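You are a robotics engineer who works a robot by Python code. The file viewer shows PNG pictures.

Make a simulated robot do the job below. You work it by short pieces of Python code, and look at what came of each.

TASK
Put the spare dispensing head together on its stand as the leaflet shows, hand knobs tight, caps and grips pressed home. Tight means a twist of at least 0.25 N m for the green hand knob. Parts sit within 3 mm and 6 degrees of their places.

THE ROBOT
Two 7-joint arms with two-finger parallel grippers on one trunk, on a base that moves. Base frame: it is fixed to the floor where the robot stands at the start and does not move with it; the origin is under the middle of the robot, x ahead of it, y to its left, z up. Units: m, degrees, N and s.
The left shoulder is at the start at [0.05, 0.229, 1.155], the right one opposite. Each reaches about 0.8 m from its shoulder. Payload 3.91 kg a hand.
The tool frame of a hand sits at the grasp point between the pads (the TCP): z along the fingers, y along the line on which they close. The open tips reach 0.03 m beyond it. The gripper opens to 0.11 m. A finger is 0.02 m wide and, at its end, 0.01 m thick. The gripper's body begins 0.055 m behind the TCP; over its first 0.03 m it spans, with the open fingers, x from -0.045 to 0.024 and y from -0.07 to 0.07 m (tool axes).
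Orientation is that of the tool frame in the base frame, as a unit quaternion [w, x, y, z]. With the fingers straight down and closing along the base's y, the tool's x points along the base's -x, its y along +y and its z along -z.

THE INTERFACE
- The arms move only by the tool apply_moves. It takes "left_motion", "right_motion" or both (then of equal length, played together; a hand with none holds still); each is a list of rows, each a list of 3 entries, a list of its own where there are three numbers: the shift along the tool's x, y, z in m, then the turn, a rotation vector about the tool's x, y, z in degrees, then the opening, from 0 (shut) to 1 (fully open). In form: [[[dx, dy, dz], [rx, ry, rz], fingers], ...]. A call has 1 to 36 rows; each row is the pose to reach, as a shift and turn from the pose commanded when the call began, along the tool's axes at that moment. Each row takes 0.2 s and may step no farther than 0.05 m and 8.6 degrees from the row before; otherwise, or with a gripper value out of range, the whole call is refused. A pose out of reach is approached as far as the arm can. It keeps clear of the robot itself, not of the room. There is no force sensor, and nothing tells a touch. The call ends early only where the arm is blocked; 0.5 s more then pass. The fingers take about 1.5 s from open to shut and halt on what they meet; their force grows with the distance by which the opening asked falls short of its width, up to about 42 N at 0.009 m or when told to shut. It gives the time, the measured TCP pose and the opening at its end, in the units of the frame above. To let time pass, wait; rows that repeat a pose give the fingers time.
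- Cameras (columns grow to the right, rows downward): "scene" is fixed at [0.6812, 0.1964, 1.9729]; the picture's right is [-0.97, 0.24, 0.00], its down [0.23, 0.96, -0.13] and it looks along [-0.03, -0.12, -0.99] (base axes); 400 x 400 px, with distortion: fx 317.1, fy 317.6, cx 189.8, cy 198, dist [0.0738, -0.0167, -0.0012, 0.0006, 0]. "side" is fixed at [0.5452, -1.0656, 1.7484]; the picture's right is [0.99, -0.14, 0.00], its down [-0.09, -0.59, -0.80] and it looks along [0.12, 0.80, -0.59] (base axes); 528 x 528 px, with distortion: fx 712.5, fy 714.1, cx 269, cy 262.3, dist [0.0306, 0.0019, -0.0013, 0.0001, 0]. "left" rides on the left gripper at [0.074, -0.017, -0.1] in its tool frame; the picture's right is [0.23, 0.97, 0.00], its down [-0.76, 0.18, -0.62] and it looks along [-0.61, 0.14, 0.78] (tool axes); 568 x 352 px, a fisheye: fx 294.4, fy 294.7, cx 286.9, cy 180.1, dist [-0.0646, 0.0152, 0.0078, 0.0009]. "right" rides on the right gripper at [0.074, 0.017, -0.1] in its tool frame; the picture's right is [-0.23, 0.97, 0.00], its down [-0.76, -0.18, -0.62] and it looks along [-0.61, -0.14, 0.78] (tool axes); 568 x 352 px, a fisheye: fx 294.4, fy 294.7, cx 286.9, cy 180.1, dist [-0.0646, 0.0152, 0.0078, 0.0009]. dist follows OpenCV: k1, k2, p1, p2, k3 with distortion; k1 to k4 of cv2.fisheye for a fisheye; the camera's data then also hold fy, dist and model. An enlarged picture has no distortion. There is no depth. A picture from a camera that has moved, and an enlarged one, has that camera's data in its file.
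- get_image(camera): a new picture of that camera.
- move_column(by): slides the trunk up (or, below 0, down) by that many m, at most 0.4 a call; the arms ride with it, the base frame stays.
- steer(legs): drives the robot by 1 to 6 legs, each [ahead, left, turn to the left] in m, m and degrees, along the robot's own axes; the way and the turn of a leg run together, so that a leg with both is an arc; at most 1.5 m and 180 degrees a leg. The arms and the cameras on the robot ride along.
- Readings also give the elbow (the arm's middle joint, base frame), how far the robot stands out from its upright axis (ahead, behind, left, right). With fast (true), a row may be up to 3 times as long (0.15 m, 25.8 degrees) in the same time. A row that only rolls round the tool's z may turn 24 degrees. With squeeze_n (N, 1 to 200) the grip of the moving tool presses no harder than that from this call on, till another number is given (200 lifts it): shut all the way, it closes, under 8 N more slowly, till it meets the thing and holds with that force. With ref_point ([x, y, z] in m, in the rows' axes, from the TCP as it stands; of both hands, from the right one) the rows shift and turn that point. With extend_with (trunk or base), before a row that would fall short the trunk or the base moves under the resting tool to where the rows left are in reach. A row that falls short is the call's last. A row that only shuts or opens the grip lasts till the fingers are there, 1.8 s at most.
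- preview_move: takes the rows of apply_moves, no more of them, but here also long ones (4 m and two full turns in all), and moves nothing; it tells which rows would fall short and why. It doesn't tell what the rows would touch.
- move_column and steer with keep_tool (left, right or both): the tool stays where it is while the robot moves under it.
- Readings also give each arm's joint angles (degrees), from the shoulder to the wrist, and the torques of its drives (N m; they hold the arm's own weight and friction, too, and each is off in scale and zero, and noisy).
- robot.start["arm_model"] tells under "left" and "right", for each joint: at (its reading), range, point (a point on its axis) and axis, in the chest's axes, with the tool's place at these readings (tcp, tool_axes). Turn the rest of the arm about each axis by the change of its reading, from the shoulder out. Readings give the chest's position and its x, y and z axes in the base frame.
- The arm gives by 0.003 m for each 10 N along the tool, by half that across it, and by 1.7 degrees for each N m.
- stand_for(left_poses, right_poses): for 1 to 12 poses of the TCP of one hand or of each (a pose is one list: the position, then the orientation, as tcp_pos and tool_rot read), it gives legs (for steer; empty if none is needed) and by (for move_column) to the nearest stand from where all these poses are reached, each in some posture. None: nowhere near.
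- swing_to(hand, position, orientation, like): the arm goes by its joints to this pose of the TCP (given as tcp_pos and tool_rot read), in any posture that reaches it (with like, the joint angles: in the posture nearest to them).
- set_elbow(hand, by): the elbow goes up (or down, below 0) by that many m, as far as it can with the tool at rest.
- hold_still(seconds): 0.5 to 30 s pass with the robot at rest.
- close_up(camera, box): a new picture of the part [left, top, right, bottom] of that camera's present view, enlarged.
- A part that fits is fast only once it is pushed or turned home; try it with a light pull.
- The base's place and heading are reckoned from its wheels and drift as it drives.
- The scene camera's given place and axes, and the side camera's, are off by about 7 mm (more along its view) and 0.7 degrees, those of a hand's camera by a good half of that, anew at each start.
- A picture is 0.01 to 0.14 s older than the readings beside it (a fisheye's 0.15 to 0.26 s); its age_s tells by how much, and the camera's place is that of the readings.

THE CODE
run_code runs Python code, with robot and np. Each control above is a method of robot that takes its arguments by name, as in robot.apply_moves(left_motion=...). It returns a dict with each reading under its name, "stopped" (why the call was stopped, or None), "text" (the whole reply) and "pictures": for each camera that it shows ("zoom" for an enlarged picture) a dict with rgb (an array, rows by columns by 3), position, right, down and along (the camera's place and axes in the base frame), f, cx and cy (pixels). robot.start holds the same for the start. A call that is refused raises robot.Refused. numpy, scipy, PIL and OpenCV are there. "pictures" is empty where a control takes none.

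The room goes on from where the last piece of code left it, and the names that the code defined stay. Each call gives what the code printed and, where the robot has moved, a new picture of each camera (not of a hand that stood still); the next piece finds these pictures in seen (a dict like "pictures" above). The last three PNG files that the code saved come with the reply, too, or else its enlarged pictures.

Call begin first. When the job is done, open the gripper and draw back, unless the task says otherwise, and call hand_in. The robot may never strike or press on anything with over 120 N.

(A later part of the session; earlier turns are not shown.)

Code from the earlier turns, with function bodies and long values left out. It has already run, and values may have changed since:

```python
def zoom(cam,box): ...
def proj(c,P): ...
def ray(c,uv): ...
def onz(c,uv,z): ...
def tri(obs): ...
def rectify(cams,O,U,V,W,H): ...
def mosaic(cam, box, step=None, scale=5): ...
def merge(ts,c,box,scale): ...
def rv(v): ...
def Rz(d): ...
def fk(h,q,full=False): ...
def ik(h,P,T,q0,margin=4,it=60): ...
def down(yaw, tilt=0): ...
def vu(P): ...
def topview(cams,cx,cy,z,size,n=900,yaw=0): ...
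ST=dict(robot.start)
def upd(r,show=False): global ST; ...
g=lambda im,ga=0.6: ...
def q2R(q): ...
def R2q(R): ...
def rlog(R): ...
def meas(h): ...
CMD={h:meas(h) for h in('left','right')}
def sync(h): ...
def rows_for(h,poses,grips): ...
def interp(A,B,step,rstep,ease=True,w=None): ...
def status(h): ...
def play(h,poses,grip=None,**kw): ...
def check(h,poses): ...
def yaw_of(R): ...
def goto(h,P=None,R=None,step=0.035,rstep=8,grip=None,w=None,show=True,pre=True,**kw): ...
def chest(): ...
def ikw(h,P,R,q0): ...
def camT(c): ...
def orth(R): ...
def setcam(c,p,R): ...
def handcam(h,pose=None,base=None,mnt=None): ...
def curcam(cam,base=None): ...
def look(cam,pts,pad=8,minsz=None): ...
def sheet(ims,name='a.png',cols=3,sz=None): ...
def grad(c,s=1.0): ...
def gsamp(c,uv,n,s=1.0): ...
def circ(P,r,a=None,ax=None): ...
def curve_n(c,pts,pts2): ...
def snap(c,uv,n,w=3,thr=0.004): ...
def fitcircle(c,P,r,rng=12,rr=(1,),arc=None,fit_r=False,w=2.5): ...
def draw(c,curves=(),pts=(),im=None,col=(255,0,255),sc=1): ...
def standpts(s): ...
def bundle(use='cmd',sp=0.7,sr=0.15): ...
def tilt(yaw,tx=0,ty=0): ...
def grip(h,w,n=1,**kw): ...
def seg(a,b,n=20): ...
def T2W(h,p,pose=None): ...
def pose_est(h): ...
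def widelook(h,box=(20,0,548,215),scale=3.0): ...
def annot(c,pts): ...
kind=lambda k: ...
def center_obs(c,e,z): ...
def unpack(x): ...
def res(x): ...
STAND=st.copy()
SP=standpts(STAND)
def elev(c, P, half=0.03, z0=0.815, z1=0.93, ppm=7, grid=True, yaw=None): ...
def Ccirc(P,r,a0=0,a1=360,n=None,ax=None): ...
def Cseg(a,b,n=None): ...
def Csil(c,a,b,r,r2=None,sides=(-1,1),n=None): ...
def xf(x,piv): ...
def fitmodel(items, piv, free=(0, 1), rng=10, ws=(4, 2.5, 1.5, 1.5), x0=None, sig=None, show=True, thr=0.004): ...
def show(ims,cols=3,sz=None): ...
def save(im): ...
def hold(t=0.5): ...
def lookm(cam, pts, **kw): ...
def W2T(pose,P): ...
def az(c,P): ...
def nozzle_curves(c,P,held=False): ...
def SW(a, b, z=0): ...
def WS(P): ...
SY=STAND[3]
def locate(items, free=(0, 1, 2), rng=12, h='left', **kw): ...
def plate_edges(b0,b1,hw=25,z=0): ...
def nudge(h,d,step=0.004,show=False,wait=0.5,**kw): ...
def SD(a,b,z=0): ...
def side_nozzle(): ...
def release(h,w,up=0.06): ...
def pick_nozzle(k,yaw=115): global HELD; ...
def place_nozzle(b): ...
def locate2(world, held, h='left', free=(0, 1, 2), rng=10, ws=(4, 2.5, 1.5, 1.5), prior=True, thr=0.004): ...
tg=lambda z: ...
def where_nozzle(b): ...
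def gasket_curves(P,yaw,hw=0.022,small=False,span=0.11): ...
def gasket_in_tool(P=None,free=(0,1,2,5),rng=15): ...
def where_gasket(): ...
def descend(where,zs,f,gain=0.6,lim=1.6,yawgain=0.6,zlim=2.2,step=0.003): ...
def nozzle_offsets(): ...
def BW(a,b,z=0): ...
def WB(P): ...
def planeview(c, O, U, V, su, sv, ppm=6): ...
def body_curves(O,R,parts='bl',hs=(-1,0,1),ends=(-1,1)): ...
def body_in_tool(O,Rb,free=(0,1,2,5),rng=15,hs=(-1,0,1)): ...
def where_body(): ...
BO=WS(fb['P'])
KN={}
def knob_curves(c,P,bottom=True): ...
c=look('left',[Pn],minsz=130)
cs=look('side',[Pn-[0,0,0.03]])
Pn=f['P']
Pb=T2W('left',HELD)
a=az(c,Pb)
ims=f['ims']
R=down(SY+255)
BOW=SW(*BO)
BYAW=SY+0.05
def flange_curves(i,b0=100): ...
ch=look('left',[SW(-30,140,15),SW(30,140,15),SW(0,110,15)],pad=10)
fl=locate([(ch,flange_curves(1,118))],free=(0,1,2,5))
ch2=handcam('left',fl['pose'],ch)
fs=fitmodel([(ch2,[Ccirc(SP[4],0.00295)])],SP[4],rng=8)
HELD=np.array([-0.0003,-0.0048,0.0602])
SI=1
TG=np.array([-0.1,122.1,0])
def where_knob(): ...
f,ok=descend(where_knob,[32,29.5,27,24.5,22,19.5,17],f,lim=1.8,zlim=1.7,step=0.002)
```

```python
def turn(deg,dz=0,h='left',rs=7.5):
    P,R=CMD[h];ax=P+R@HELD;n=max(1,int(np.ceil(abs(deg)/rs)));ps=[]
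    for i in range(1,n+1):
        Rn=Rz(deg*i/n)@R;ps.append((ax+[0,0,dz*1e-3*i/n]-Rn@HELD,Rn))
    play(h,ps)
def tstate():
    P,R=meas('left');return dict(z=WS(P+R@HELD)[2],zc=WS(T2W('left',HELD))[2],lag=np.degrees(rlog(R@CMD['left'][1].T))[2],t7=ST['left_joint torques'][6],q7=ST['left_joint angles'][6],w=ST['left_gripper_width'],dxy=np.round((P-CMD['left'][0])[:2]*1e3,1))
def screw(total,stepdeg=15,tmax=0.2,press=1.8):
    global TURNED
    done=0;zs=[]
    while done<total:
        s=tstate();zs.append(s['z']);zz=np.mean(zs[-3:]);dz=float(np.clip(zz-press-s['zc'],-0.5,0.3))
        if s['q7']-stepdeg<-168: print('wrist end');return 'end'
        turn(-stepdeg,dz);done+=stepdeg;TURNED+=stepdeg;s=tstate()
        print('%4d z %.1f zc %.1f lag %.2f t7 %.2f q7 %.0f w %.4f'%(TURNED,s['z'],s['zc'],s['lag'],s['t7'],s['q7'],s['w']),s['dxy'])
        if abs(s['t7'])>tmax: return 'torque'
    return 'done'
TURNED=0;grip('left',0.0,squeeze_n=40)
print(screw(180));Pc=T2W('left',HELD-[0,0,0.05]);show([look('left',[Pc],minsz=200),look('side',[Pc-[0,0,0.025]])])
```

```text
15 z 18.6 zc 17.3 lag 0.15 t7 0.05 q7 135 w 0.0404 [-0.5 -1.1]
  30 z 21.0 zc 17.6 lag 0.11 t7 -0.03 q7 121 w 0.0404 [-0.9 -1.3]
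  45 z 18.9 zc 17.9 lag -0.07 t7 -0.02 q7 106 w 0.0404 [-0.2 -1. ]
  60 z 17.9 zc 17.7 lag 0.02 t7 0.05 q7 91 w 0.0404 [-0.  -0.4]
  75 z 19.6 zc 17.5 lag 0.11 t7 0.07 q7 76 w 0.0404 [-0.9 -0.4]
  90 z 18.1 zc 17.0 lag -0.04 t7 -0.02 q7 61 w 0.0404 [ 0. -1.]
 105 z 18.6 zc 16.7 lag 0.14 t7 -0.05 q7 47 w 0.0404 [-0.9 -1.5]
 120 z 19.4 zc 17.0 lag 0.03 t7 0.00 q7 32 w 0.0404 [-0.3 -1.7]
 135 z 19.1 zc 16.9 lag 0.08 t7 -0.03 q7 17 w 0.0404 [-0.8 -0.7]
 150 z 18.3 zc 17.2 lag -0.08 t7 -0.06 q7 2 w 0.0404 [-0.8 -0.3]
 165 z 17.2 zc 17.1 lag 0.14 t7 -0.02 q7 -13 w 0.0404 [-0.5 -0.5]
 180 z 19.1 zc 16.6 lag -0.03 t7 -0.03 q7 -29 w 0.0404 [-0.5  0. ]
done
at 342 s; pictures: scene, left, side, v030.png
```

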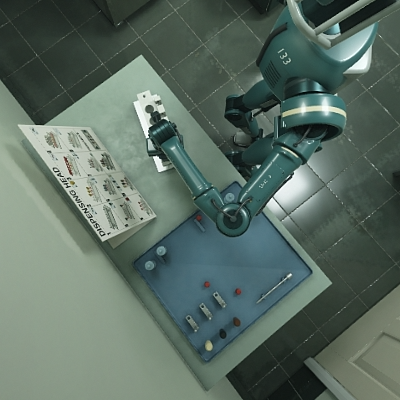

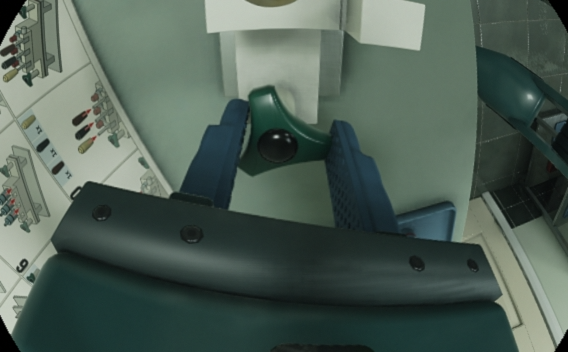

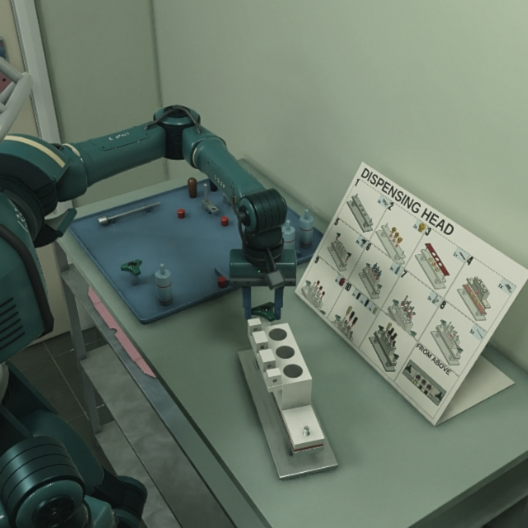

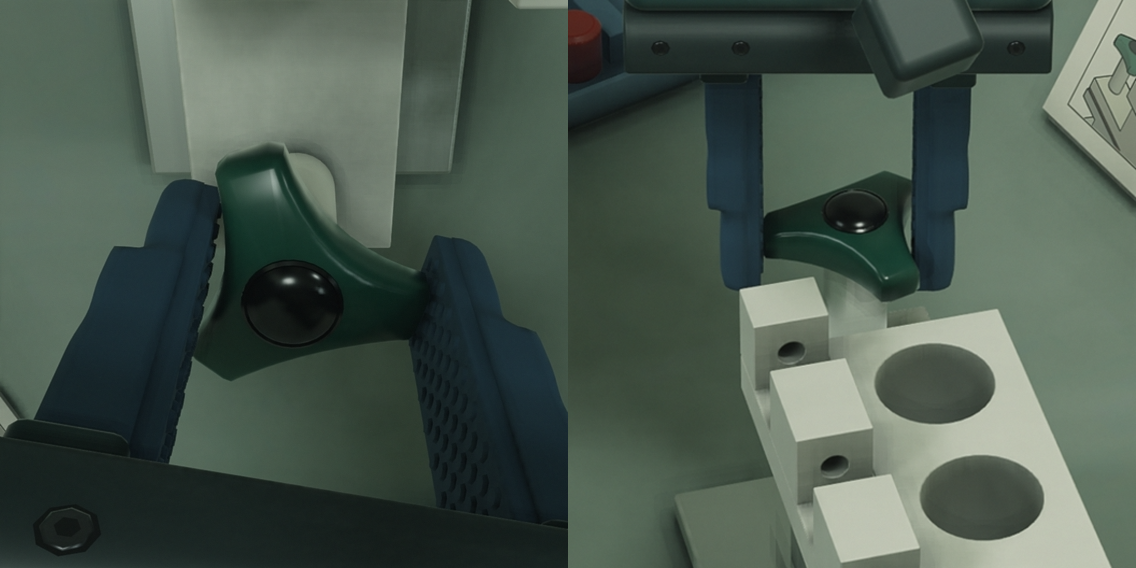

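```python
def knob_z(z0=None):
    z0=tstate()['zc']+1.5 if z0 is None else z0
    Pc=SW(TG[0],TG[1],z0+50.2);cs=look('side',[Pc-[0,0,0.025]]);f=fitmodel([(cs,[Ccirc(Pc,0.0091)])],Pc,free=(0,2),rng=8,show=False)
    print('knob foot z %.2f a %.2f inl %.2f'%(WS(f['P'])[2]-50.2,WS(f['P'])[0],f['inl']));return f
cs=f['ims'][1];knob_z()
print(screw(120));f=knob_z();show(f['ims'])
```

```text
knob foot z 18.49 a -0.12 inl 0.67
 195 z 19.2 zc 16.9 lag -0.01 t7 -0.05 q7 -44 w 0.0404 [0.4 0.2]
 210 z 18.4 zc 17.2 lag 0.26 t7 -0.05 q7 -59 w 0.0404 [-1.8 -1.1]
 225 z 19.9 zc 17.1 lag 0.04 t7 -0.06 q7 -74 w 0.0404 [-1.3 -1.8]
 240 z 18.2 zc 17.4 lag 0.13 t7 -0.06 q7 -89 w 0.0404 [-1.7 -2. ]
 255 z 19.6 zc 17.0 lag 0.11 t7 -0.03 q7 -104 w 0.0404 [-0.9 -1.2]
 270 z 18.7 zc 17.3 lag 0.08 t7 -0.05 q7 -120 w 0.0404 [-0.3  0.3]
 285 z 18.5 zc 17.0 lag 0.14 t7 -0.06 q7 -135 w 0.0404 [-1.1 -0.6]
 300 z 19.0 zc 17.1 lag 0.03 t7 -0.04 q7 -150 w 0.0404 [-1.1 -0.3]
done
knob foot z 18.52 a -0.05 inl 0.38
at 348 s; pictures: scene, left, side, v031.png
```

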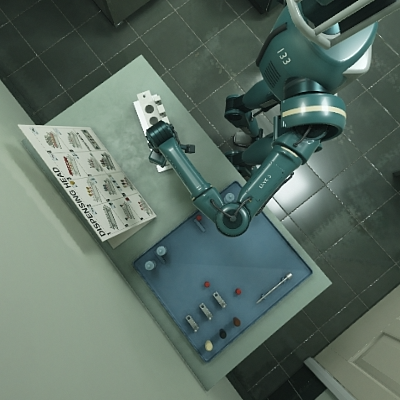

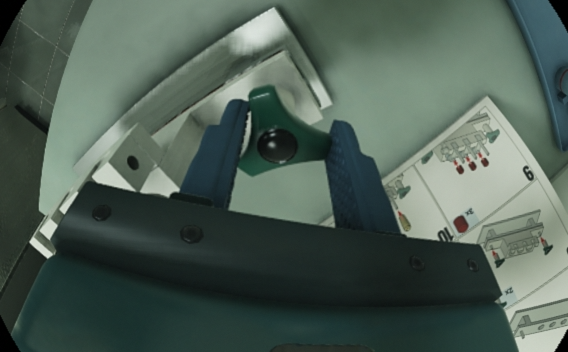

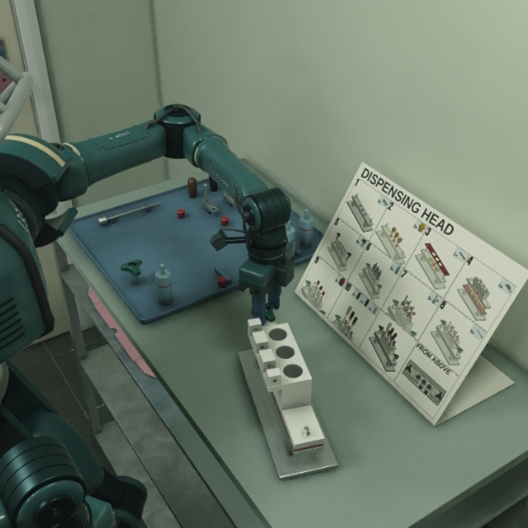

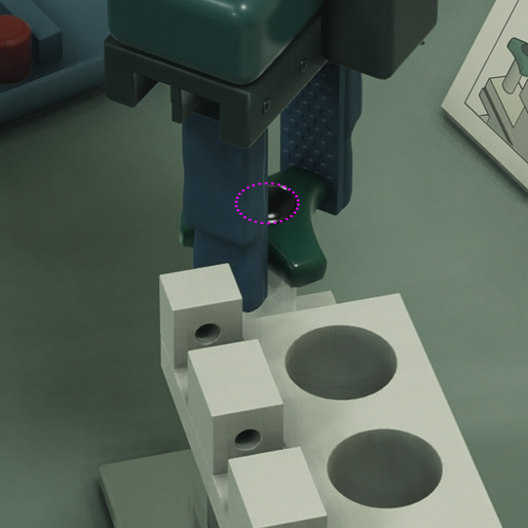

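```python
def pull(mm=5):
    for d in (mm/2,mm/2):
        nudge('left',[0,0,d*1e-3],step=0.002);s=tstate();print('pull',round(s['z'],1),round(s['zc'],1),ST['left_joint torques'])
    nudge('left',[0,0,-(mm-1.5)*1e-3],step=0.002)
pull(5.5)
grip('left',0.052);nudge('left',[0,0,0.028],step=0.008)
turn(120,rs=20);hold();f=knob_z(18.3);show(f['ims'])
```

```text
pull 19.0 19.9 [12.14, 0.5, 5.85, 1.41, 0.56, 0.48, -0.07]
pull 19.0 22.6 [13.34, 0.83, 6.47, 1.49, 0.58, 0.68, -0.03]
knob foot z 18.08 a -0.09 inl 0.77
at 356 s; pictures: scene, left, side, v032.png
```

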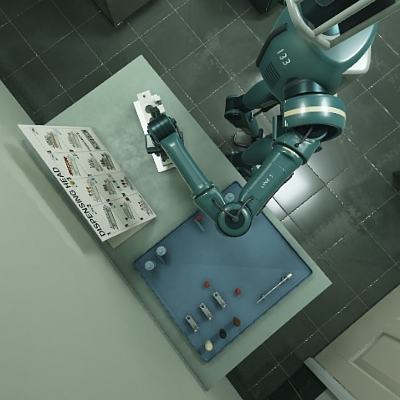

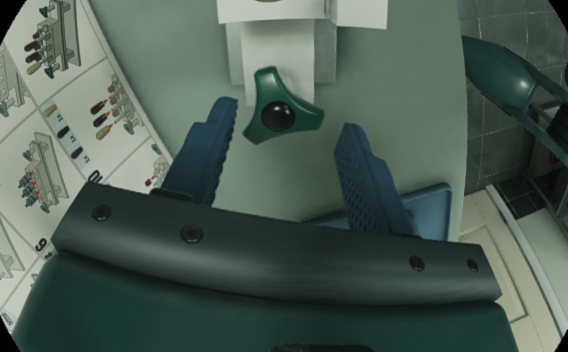

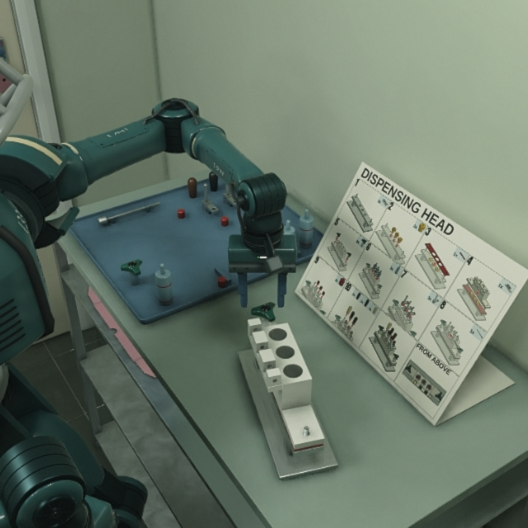

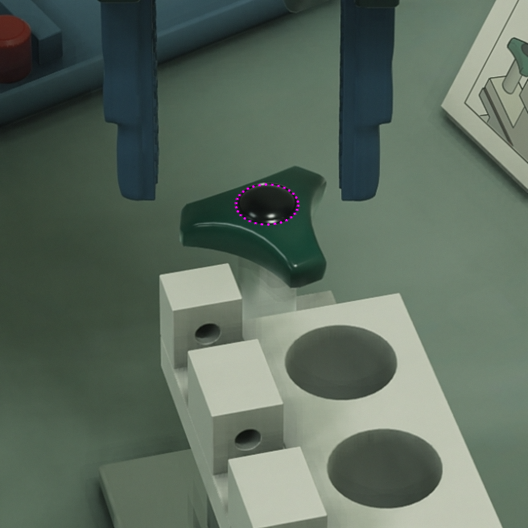

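```python
def regrip(back,zfoot,flip):
    global HELD
    turn(back,rs=20);ax=T2W('left',HELD)
    if flip: HELD=HELD*[1,-1,1]
    R=CMD['left'][1];goto('left',ax-R@HELD,R,show=False)
    goto('left',np.r_[ax[:2],STAND[2]+zfoot*1e-3]-R@HELD,R,step=0.008,show=False);hold()
    w=grip('left',0.0,squeeze_n=40);print('regrip',w,tstate());assert 0.038<w<0.043
def screw(total,stepdeg=15,tmax=0.2,quiet=False):
    global TURNED
    done=0;out=[]
    while done<total:
        s=tstate()
        if s['q7']-stepdeg<-168: print(out);return 'end'
        turn(-stepdeg,-1.25*stepdeg/360);done+=stepdeg;TURNED+=stepdeg;s=tstate()
        out.append((TURNED,s['t7'],round(float(s['lag']),1)))
        if abs(s['t7'])>tmax or s['lag']>0.8: print(out,s);return 'torque'
    print(out);return 'done'
def letgo(): grip('left',0.052);nudge('left',[0,0,0.027],step=0.008,wait=0)
regrip(180,18.0,True);r=screw(300);print(r)
if r=='done':
    letgo();turn(120,rs=20);hold();f=knob_z(17);zf=WS(f['P'])[2]-50.2
    regrip(180,zf,True);r=screw(300);print(r)
Pc=T2W('left',HELD-[0,0,0.05]);show([look('left',[Pc],minsz=200),look('side',[Pc-[0,0,0.025]])])
```

```text
regrip 0.0405 {'z': np.float64(17.907798312402633), 'zc': np.float64(18.000000000000014), 'lag': np.float64(-0.1925555132129314), 't7': 0.08, 'q7': 151.2, 'w': 0.0405, 'dxy': array([-0.6, -2.9])}
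[(315, -0.02, -0.0), (330, -0.04, -0.1), (345, -0.01, -0.2), (360, -0.04, 0.0), (375, -0.08, -0.1), (390, -0.05, 0.1), (405, 0.08, -0.1), (420, -0.01, 0.0), (435, 0.11, -0.2), (450, -0.01, -0.1), (465, -0.05, -0.3), (480, 0.06, -0.0), (495, -0.07, -0.3), (510, -0.02, -0.1), (525, 0.03, -0.1), (540, -0.02, -0.2), (555, -0.04, 0.1), (570, -0.02, -0.4), (585, -0.01, 0.1), (600, -0.04, -0.1)]
done
knob foot z 17.02 a -0.10 inl 0.77
regrip 0.0405 {'z': np.float64(16.580293973219028), 'zc': np.float64(17.01972809386898), 'lag': np.float64(-0.19255525644270502), 't7': 0.03, 'q7': 150.0, 'w': 0.0405, 'dxy': array([1.4, 0.3])}
[(615, 0.04, -0.0), (630, -0.07, 0.2), (645, -0.01, 0.0), (660, -0.05, -0.2), (675, -0.06, -0.2), (690, -0.04, -0.2), (705, -0.06, 0.0), (720, -0.06, -0.1), (735, -0.01, -0.1), (750, -0.05, -0.1), (765, -0.04, -0.1), (780, -0.06, -0.4), (795, -0.07, -0.1), (810, -0.05, -0.2), (825, -0.01, -0.1), (840, -0.03, -0.1), (855, -0.03, -0.0), (870, -0.1, -0.0), (885, -0.1, 0.1), (900, -0.05, -0.1)]
done
at 403 s; pictures: scene, left, side, v033.png
```

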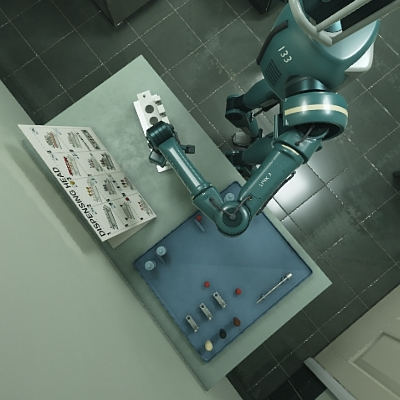

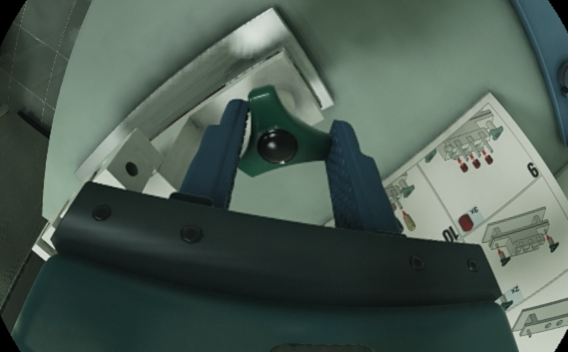

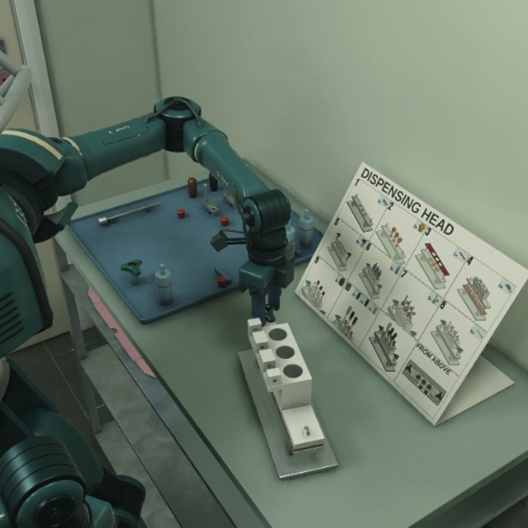

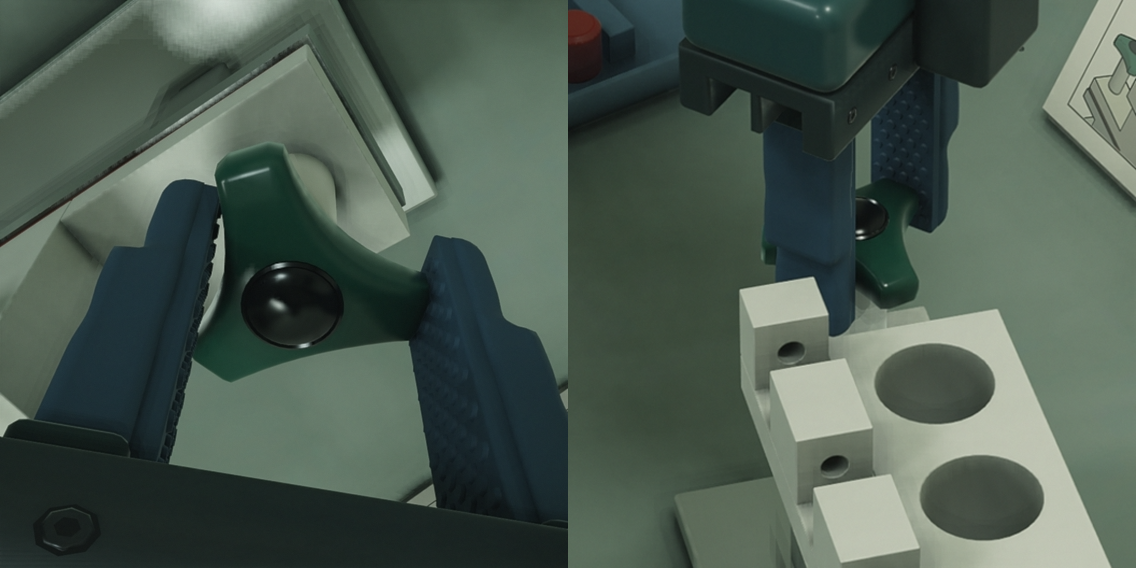

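```python
letgo();turn(120,rs=20);hold();f=knob_z(16);zf=WS(f['P'])[2]-50.2
regrip(180,zf,True);r=screw(300,stepdeg=7.5);print(r)
Pc=T2W('left',HELD-[0,0,0.05]);show([look('left',[Pc],minsz=200),look('side',[Pc-[0,0,0.025]])])
```

```text
knob foot z 16.01 a -0.11 inl 0.67
regrip 0.0405 {'z': np.float64(15.213717726849874), 'zc': np.float64(16.012669380715327), 'lag': np.float64(-0.030945041688989837), 't7': 0.0, 'q7': 151.1, 'w': 0.0405, 'dxy': array([-0.6, -1. ])}
[(907.5, -0.01, 0.1), (915.0, -0.05, -0.1), (922.5, -0.04, 0.1), (930.0, -0.01, 0.0), (937.5, 0.02, -0.2), (945.0, -0.05, 0.2), (952.5, -0.06, 0.0), (960.0, -0.02, -0.0), (967.5, -0.05, -0.0), (975.0, -0.02, -0.1), (982.5, -0.04, 0.0), (990.0, -0.05, 0.2), (997.5, -0.05, -0.0), (1005.0, -0.06, -0.1), (1012.5, -0.08, -0.0), (1020.0, -0.06, -0.1), (1027.5, 0.01, -0.1), (1035.0, 0.02, -0.3), (1042.5, -0.02, -0.0), (1050.0, -0.04, -0.2), (1057.5, -0.05, 0.0), (1065.0, -0.05, 0.1), (1072.5, -0.11, 0.3), (1080.0, -0.11, 0.5), (1087.5, -0.12, 0.2), (1095.0, -0.17, 0.4), (1102.5, -0.16, 0.6), (1110.0, -0.18, 0.4), (1117.5, -0.22, 0.7)] {'z': np.float64(15.118697057785347), 'zc': np.float64(15.25746104738268), 'lag': np.float64(0.7343412291468114), 't7': -0.22, 'q7': -66.4, 'w': 0.0407, 'dxy': array([ 1.2, -0.7])}
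torque
at 430 s; pictures: scene, left, side, v034.png
```

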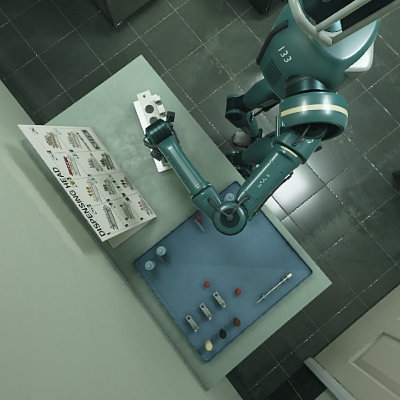

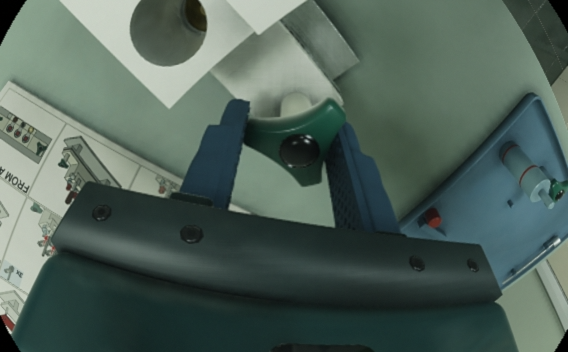

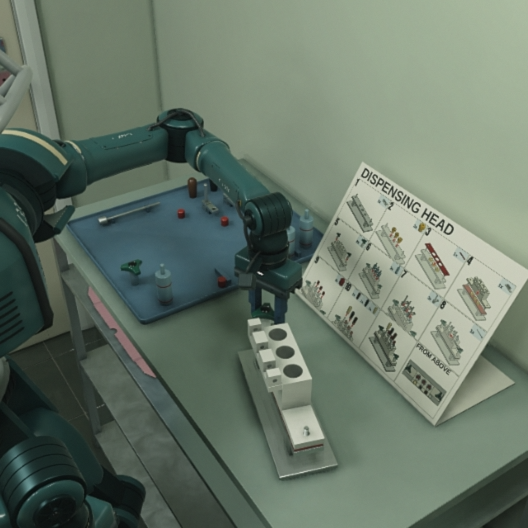

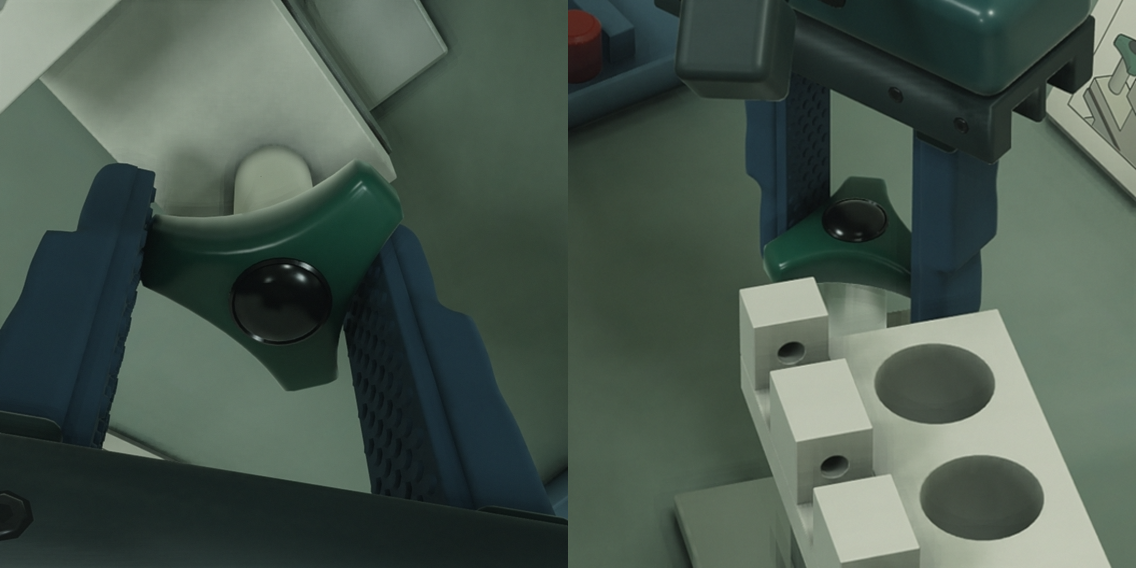

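```python
def stand_check():
    cs=look('side',[SW(0,-125,10)]);f=fitmodel([(cs,flange_curves(-1))],SW(0,-122,15),free=(0,1),rng=10,show=False);return np.round(f['x'][:2],2)
def tighten(target=0.47,stepdeg=5,maxdeg=100,chk=stand_check):
    global TURNED
    c0=chk();hist=[]
    for i in range(int(maxdeg/stepdeg)):
        if tstate()['q7']-stepdeg<-169: print('wrist end');return 'end'
        turn(-stepdeg,-1.25*stepdeg/360);TURNED+=stepdeg;s=tstate();hist.append(s['t7']);c=chk()-c0
        print(TURNED,'t7',s['t7'],'lag %.2f'%s['lag'],'w',s['w'],'stand',c)
        if np.abs(c).max()>1.0: return 'stand moves'
        if s['w']>0.0435: return 'grip slips'
        if np.mean(hist[-2:])<-target: return 'tight'
    return 'more'
print(tighten());Pc=T2W('left',HELD-[0,0,0.05]);show([look('left',[Pc],minsz=200),look('side',[Pc-[0,0,0.025]])])
```

```text
1122.5 t7 -0.24 lag 0.48 w 0.0407 stand [0. 0.]
1127.5 t7 -0.28 lag 0.62 w 0.0407 stand [-0.01  0.  ]
1132.5 t7 -0.3 lag 0.50 w 0.0407 stand [-0.01 -0.01]
1137.5 t7 -0.29 lag 0.89 w 0.0407 stand [-0.01 -0.01]
1142.5 t7 -0.33 lag 0.52 w 0.0407 stand [-0.01 -0.01]
1147.5 t7 -0.34 lag 0.66 w 0.0407 stand [-0.01 -0.01]
1152.5 t7 -0.36 lag 0.59 w 0.0407 stand [-0.02 -0.01]
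1157.5 t7 -0.4 lag 0.88 w 0.0407 stand [-0.02 -0.01]
1162.5 t7 -0.43 lag 0.84 w 0.0407 stand [-0.02 -0.01]
1167.5 t7 -0.41 lag 0.91 w 0.0407 stand [-0.03 -0.01]
1172.5 t7 -0.44 lag 0.86 w 0.0407 stand [-0.03 -0.01]
1177.5 t7 -0.41 lag 1.01 w 0.0407 stand [-0.04 -0.01]
1182.5 t7 -0.48 lag 0.79 w 0.0407 stand [-0.04 -0.01]
1187.5 t7 -0.52 lag 1.11 w 0.0407 stand [-0.04 -0.01]
tight
at 438 s; pictures: scene, left, side, v035.png
```

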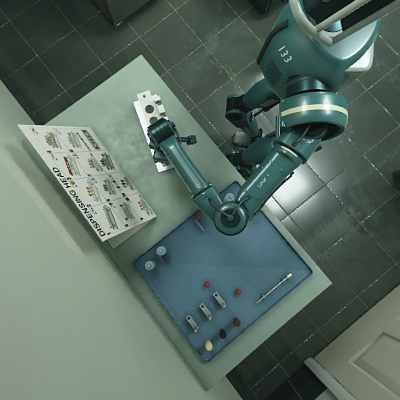

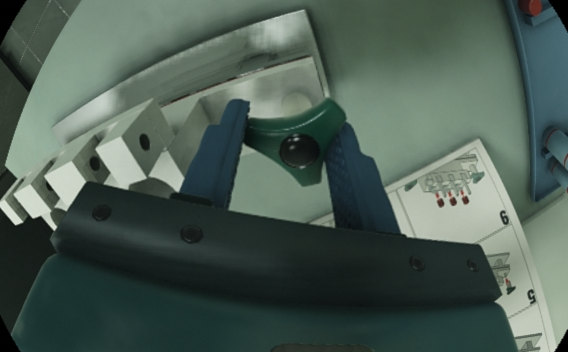

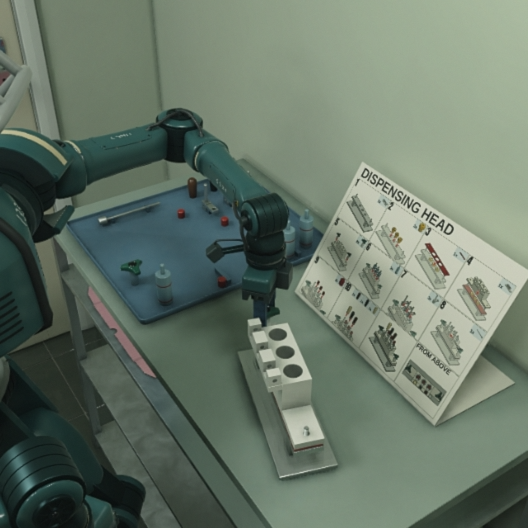

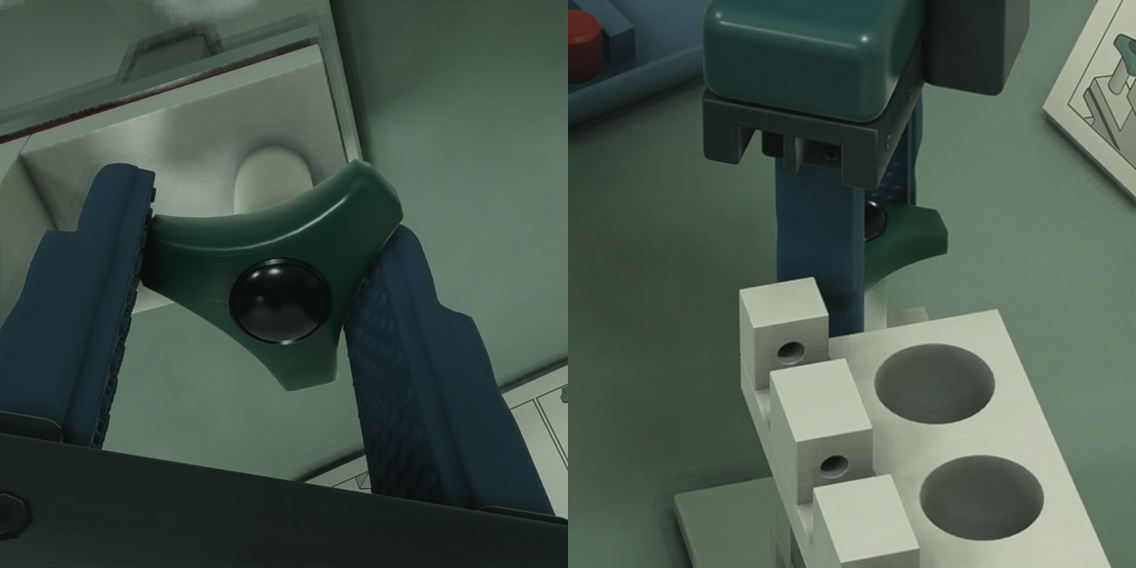

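```python
turn(0.5);K1YAW=yaw_of(CMD['left'][1]);letgo();hold()
Pc=SW(TG[0],TG[1],65.2);ims=[look('left',[Pc],minsz=130)]
turn(120,rs=20);nudge('left',[0,0,0.05],step=0.02,wait=0);knob_z(15)
goto('left',[0.62,0.08,1.03],down(150),show=False)
P=KN['k1'];R=down(204.5);Pg=np.r_[P[:2],0.885]+R[:,1]*0.0047
goto('left',[0.53,0.18,0.99],R,grip=0.056/0.11)
goto('left',Pg+[0,0,0.03],R,step=0.015);hold()
c=look('left',[P],minsz=130);f=fitmodel([(c,knob_curves(c,P,0))],P,rng=20);show(ims+f['ims'])
```

```text
knob foot z 15.11 a -0.12 inl 0.68
left P[0.5281 0.1787 0.9895] dP(mm)[-1.9 -1.3 -0.5] dR[-0.14  0.09  0.1 ] w=0.0562 q=[80.8, 122.9, -83.8, 130.8, -87.0, 85.6, 48.2]
left P[0.4563 0.144  0.9142] dP(mm)[ 0.4  0.6 -0.8] dR[-0.14  0.09 -0.01] w=0.0562 q=[77.9, 131.0, -104.9, 143.8, -105.1, 69.5, 54.4]
fit [-0.17  0.21  0.    0.    0.    0.  ] P [0.4538 0.1479 0.8751] inl 0.67 mad 0.39
at 451 s; pictures: scene, left, side, v036.png
```

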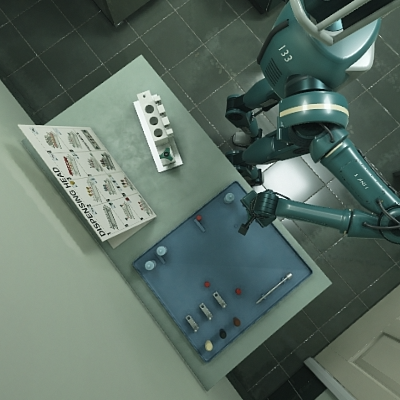

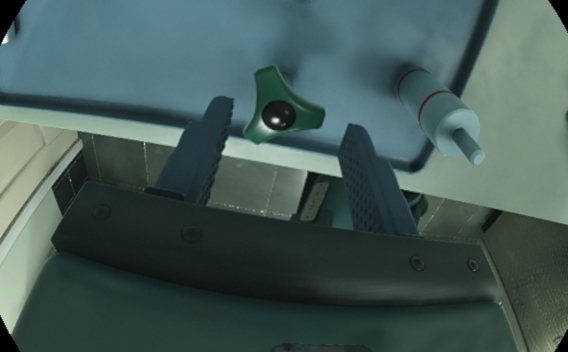

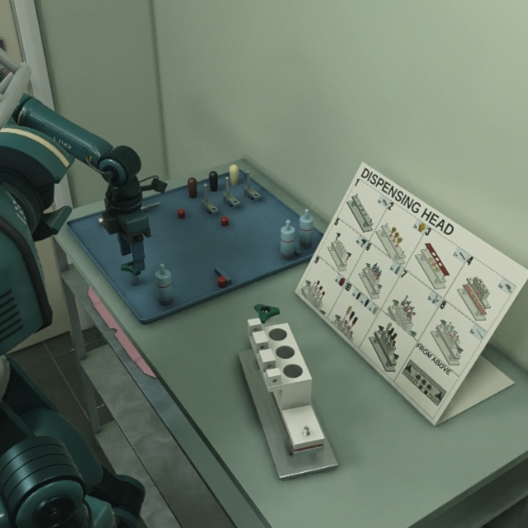

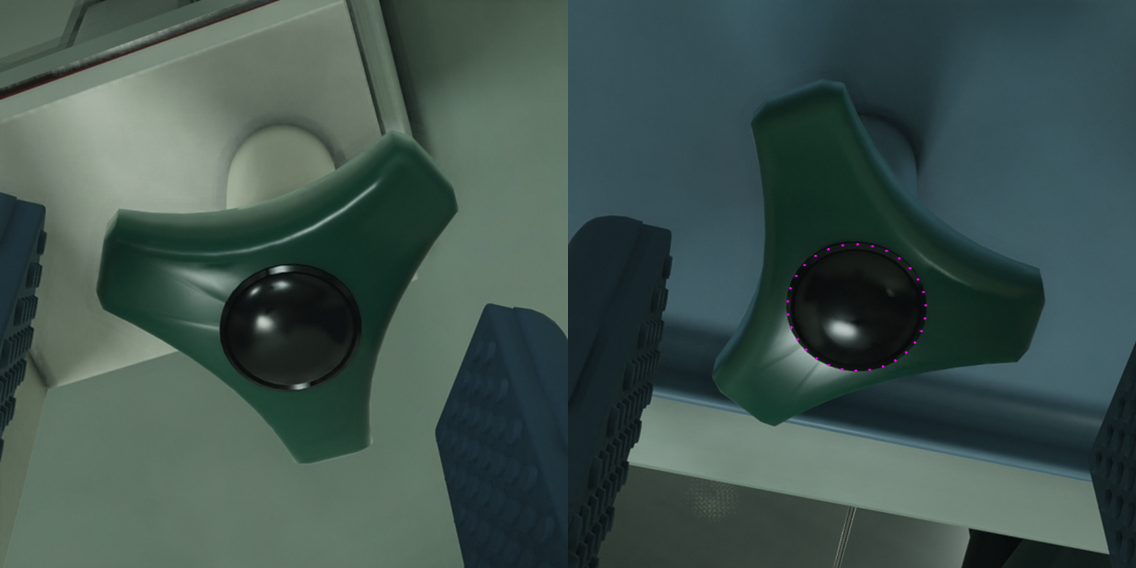

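```python
goto('left',Pg,R,step=0.008);hold()
c=look('left',[P],minsz=130);f=fitmodel([(c,knob_curves(c,P,0))],P,rng=15);e=W2T(CMD['left'],f['P'])-[0,-0.0047,0.01];print(e)
assert np.abs(e).max()<0.003
if np.abs(e).max()>0.0005: nudge('left',R@(e*[1,1,0]))
w=grip('left',0.0,squeeze_n=25);print(w);assert 0.039<w<0.042
goto('left',CMD['left'][0]+[0,0,0.015],step=0.005,show=False);goto('left',[0.49,0.18,0.95],step=0.015,show=False);goto('left',[0.56,0.19,1.02],step=0.02,show=False)
goto('left',[0.63,0.06,1.06],down(230),show=False);R=down(SY+260);goto('left',SW(0,-122,185),R);hold()
Pn=T2W('left',[-0.0003,-0.0049,0.010])
c=look('left',[Pn],minsz=130);f=fitmodel([(c,knob_curves(c,Pn,0))],Pn,rng=25);HELD=W2T(CMD['left'],f['P'])+[0,0,0.0502];print(HELD,ST['left_gripper_width']);ims=f['ims']
goto('left',SW(0,-122,40)-R@HELD,R,step=0.015);hold()
Pn=T2W('left',HELD-[0,0,0.0502]);cs=look('side',[Pn-[0,0,0.04]]);show(ims+[draw(cs,[k[0] for k in knob_curves(cs,Pn)]+[circ(Pn-[0,0,0.05],0.00875),circ(SP[3],0.003)])])
```

```text
left P[0.4544 0.1416 0.8837] dP(mm)[-1.5 -1.8 -1.3] dR[-0.14  0.09 -0.01] w=0.0562 q=[76.7, 128.3, -110.6, 142.4, -110.4, 64.9, 57.1]
fit [1.09 1.42 0.   0.   0.   0.  ] P [0.4551 0.1491 0.8751] inl 0.40 mad 0.38
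[ 0.0016 -0.0008 -0.0001]
0.041
left P[ 0.7212 -0.3535  1.0571] dP(mm)[ 1.2 -1.2 -2.3] dR[ 0.08  0.08 -0.16] w=0.0409 q=[88.9, 8.3, -74.2, 68.3, -96.9, 104.4, 160.8]
fit [0.35 0.91 0.   0.   0.   0.  ] P [ 0.7154 -0.3513  1.0494] inl 0.57 mad 0.40
[ 0.0006 -0.0046  0.0602] 0.0409
left P[ 0.7229 -0.3528  0.9738] dP(mm)[-1.7  0.4 -0.8] dR[ 0.01  0.16 -0.24] w=0.0409 q=[85.8, 10.0, -85.0, 69.5, -95.3, 92.6, 160.9]
at 469 s; pictures: scene, left, side, v037.png
```

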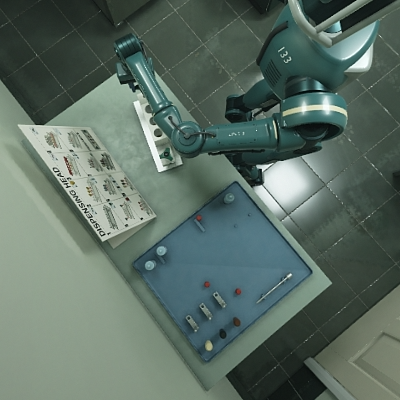

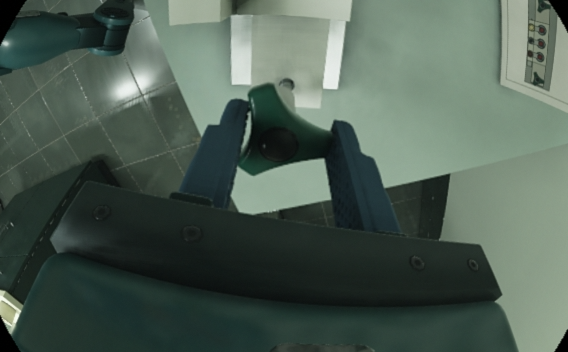

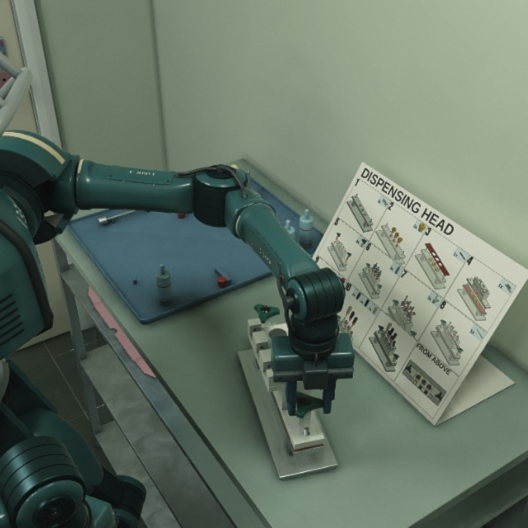

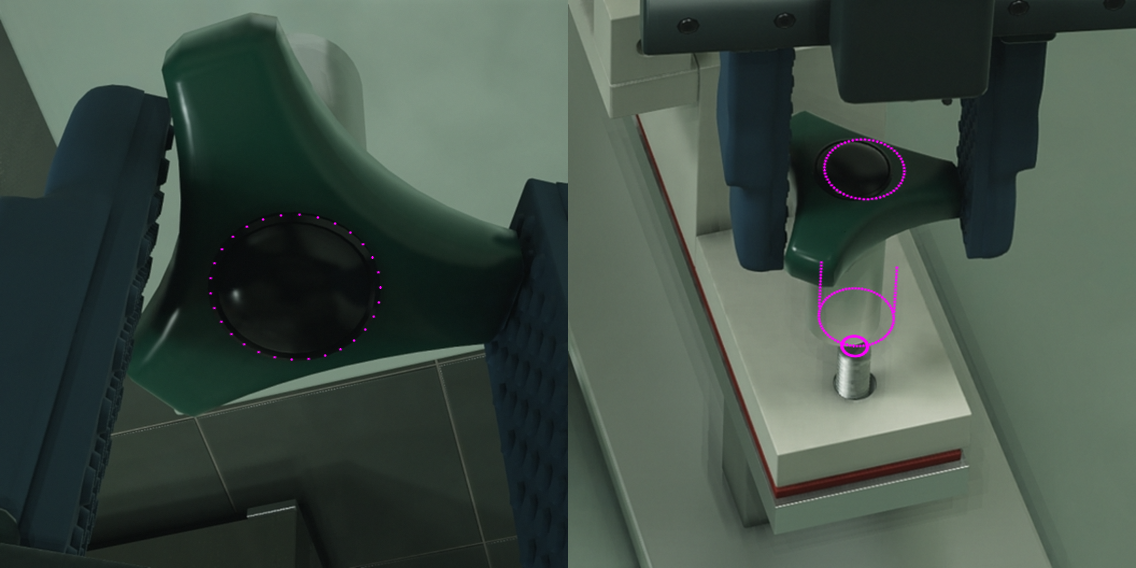

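```python
SI=-1;TG=np.array([0.1,-121.8,0])
def BB(a,b,z): return BOW+Rz(BYAW)@np.array([a,b,z])*1e-3
def where_knob():
    Pc=T2W('left',HELD-[0,0,0.0502]);cs=look('side',[Pc-[0,0,0.025]])
    ch=look('left',[BB(-25,-68,70),BB(25,-68,70),BB(25,-138,12)],pad=10)
    cu=[Cseg(BB(s*24,-80,11.7),BB(s*24,-115,11.7),25) for s in(-1,1)]+[Cseg(BB(-22,-68,69.6),BB(22,-68,69.6),25),Cseg(BB(13,-138,11.7),BB(23,-138,11.7),12)]
    f=locate2([(ch,cu)],[(cs,knob_curves(cs,Pc))],free=(0,1,2,5),rng=12)
    f['e']=WS(T2W('left',HELD,f['pose']))-TG
    print('knob foot',np.round(f['e'],2),f['inl'],'true-cmd',np.round(f['x'][:3],2),'read',np.round(f['read'][:3],2));return f
f=where_knob();ims=f['ims'];assert min(f['inl'])>0.4
f,ok=descend(where_knob,[36,33,31],f,lim=2,zlim=2,step=0.002)
if ok and np.abs(f['e'][:2]).max()<1.1: f,ok=descend(where_knob,[28,25,21,17.3],f,lim=1.8,zlim=1.7,step=0.002)
show(ims+f['ims'],cols=4,sz=450)
```

```text
knob foot [-2.71  0.09 39.65] [0.8, 0.47] true-cmd [-2.54 -0.01 -0.36] read [-1.66  0.58 -0.5 ]
knob foot [ 0.17 -0.77 36.48] [0.67, 0.53] true-cmd [-1.25 -0.72  0.48] read [-0.68 -1.65 -0.1 ]
knob foot [-0.23 -0.12 32.24] [0.79, 0.52] true-cmd [-1.57 -0.56 -0.77] read [-0.72 -1.   -1.6 ]
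knob foot [-0.1  -0.17 30.75] [0.8, 0.54] true-cmd [-1.56 -0.67 -0.26] read [-1.06 -0.39 -1.3 ]
knob foot [ 0.02 -0.37 27.55] [0.79, 0.5] true-cmd [-1.47 -0.97 -0.46] read [-2.3  -2.09 -0.5 ]
knob foot [ 0.23 -0.01 25.17] [0.76, 0.48] true-cmd [-1.26 -0.81  0.17] read [-1.07 -0.61  0.2 ]
knob foot [-0.19 -0.01 20.28] [0.49, 0.52] true-cmd [-1.55 -0.88 -0.73] read [-1.13 -0.8  -0.2 ]
knob foot [-0.07 -0.49 19.41] [0.57, 0.61] true-cmd [-1.54 -1.35  2.11] read [-0.94 -0.92  1.5 ]
HALT
at 480 s; pictures: scene, left, side, v038.png
```

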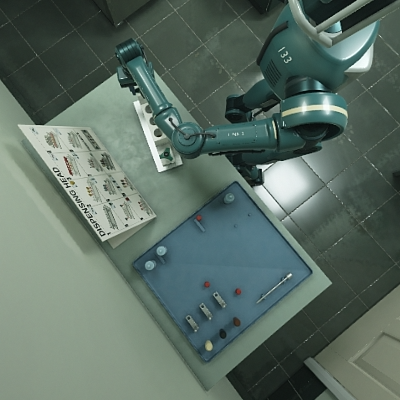

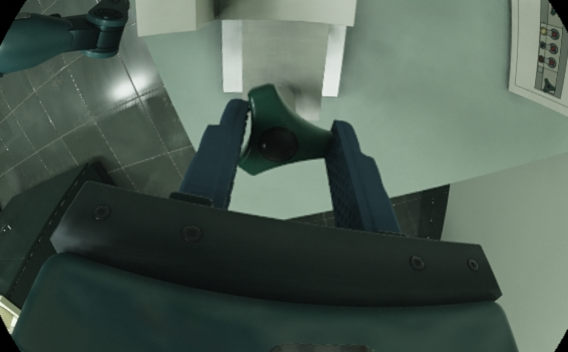

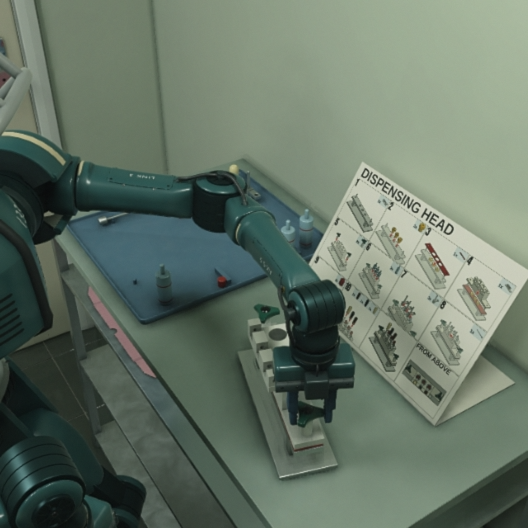

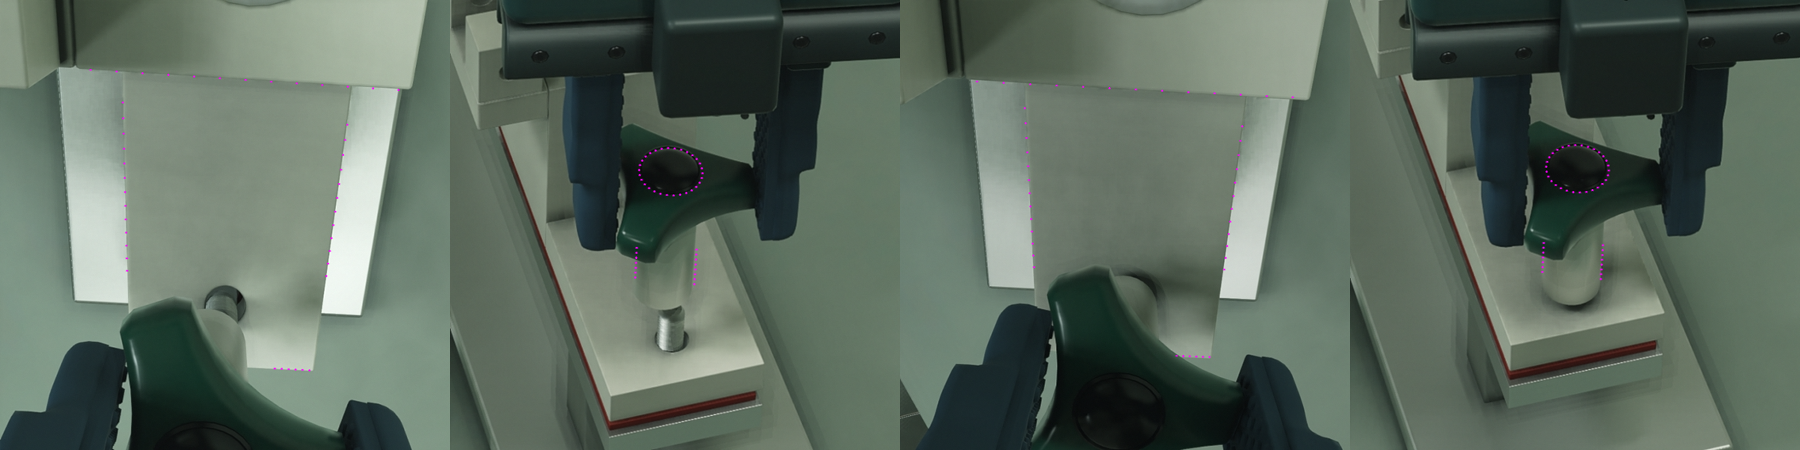

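```python
TURNED=0;grip('left',0.0,squeeze_n=40)
r=screw(300);print(r);assert r=='done'
pull(5.5);HELD[0]=0.0
letgo();turn(120,rs=20);hold();f=knob_z(18);zf=WS(f['P'])[2]-50.2;assert 17<zf<19
regrip(180,zf,True);r=screw(300);print(r);assert r=='done'
letgo();turn(120,rs=20);hold();f=knob_z(17);zf=WS(f['P'])[2]-50.2
regrip(180,zf,True);r=screw(300);print(r)
Pc=T2W('left',HELD-[0,0,0.05]);show([look('left',[Pc],minsz=200),look('side',[Pc-[0,0,0.025]])])
```

```text
[(15, -0.06, 0.3), (30, -0.05, 0.0), (45, -0.08, -0.1), (60, -0.06, 0.0), (75, 0.03, 0.2), (90, -0.06, -0.3), (105, -0.01, 0.0), (120, -0.04, -0.1), (135, -0.05, -0.1), (150, -0.04, -0.0), (165, 0.0, 0.2), (180, -0.08, -0.1), (195, -0.07, 0.2), (210, -0.08, 0.1), (225, -0.1, 0.0), (240, -0.05, 0.1), (255, -0.07, 0.0), (270, -0.04, 0.0), (285, -0.05, 0.2), (300, -0.02, -0.1)]
done
pull 16.3 19.0 [16.24, -1.27, 5.3, 0.65, 0.08, -0.24, 0.09]
pull 16.3 21.8 [18.28, -1.49, 6.96, 1.24, 0.51, -0.05, 0.04]
knob foot z 17.94 a 0.00 inl 0.67
regrip 0.0407 {'z': np.float64(16.193404327138005), 'zc': np.float64(17.944875665842908), 'lag': np.float64(0.002924485963958804), 't7': 0.02, 'q7': 162.5, 'w': 0.0407, 'dxy': array([-1.3, -0.3])}
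[(315, -0.05, 0.1), (330, -0.03, 0.0), (345, -0.02, -0.2), (360, -0.03, -0.1), (375, 0.01, -0.1), (390, -0.04, -0.1), (405, 0.06, 0.2), (420, -0.05, -0.1), (435, -0.06, -0.2), (450, -0.02, -0.0), (465, 0.08, 0.0), (480, -0.06, -0.2), (495, 0.02, 0.0), (510, -0.04, -0.1), (525, -0.05, -0.1), (540, -0.01, 0.1), (555, -0.04, -0.1), (570, -0.05, -0.1), (585, -0.01, -0.1), (600, -0.08, -0.3)]
done
knob foot z 16.90 a 0.06 inl 0.67
regrip 0.0404 {'z': np.float64(13.606827686535317), 'zc': np.float64(16.89949300700089), 'lag': np.float64(0.16485606714920928), 't7': -0.02, 'q7': 160.6, 'w': 0.0404, 'dxy': array([-1.6,  0.4])}
[(615, 0.09, 0.0), (630, -0.02, -0.2), (645, -0.04, 0.0), (660, 0.0, -0.2), (675, -0.03, 0.2), (690, -0.04, -0.1), (705, -0.02, -0.2), (720, -0.06, -0.0), (735, -0.05, -0.2), (750, -0.02, -0.3), (765, -0.03, -0.2), (780, 0.0, -0.3), (795, -0.05, -0.2), (810, -0.04, -0.2), (825, 0.02, -0.1), (840, -0.03, -0.3), (855, -0.02, -0.1), (870, -0.04, -0.1), (885, 0.08, -0.3), (900, 0.01, -0.3)]
done
at 550 s; pictures: scene, left, side, v039.png
```

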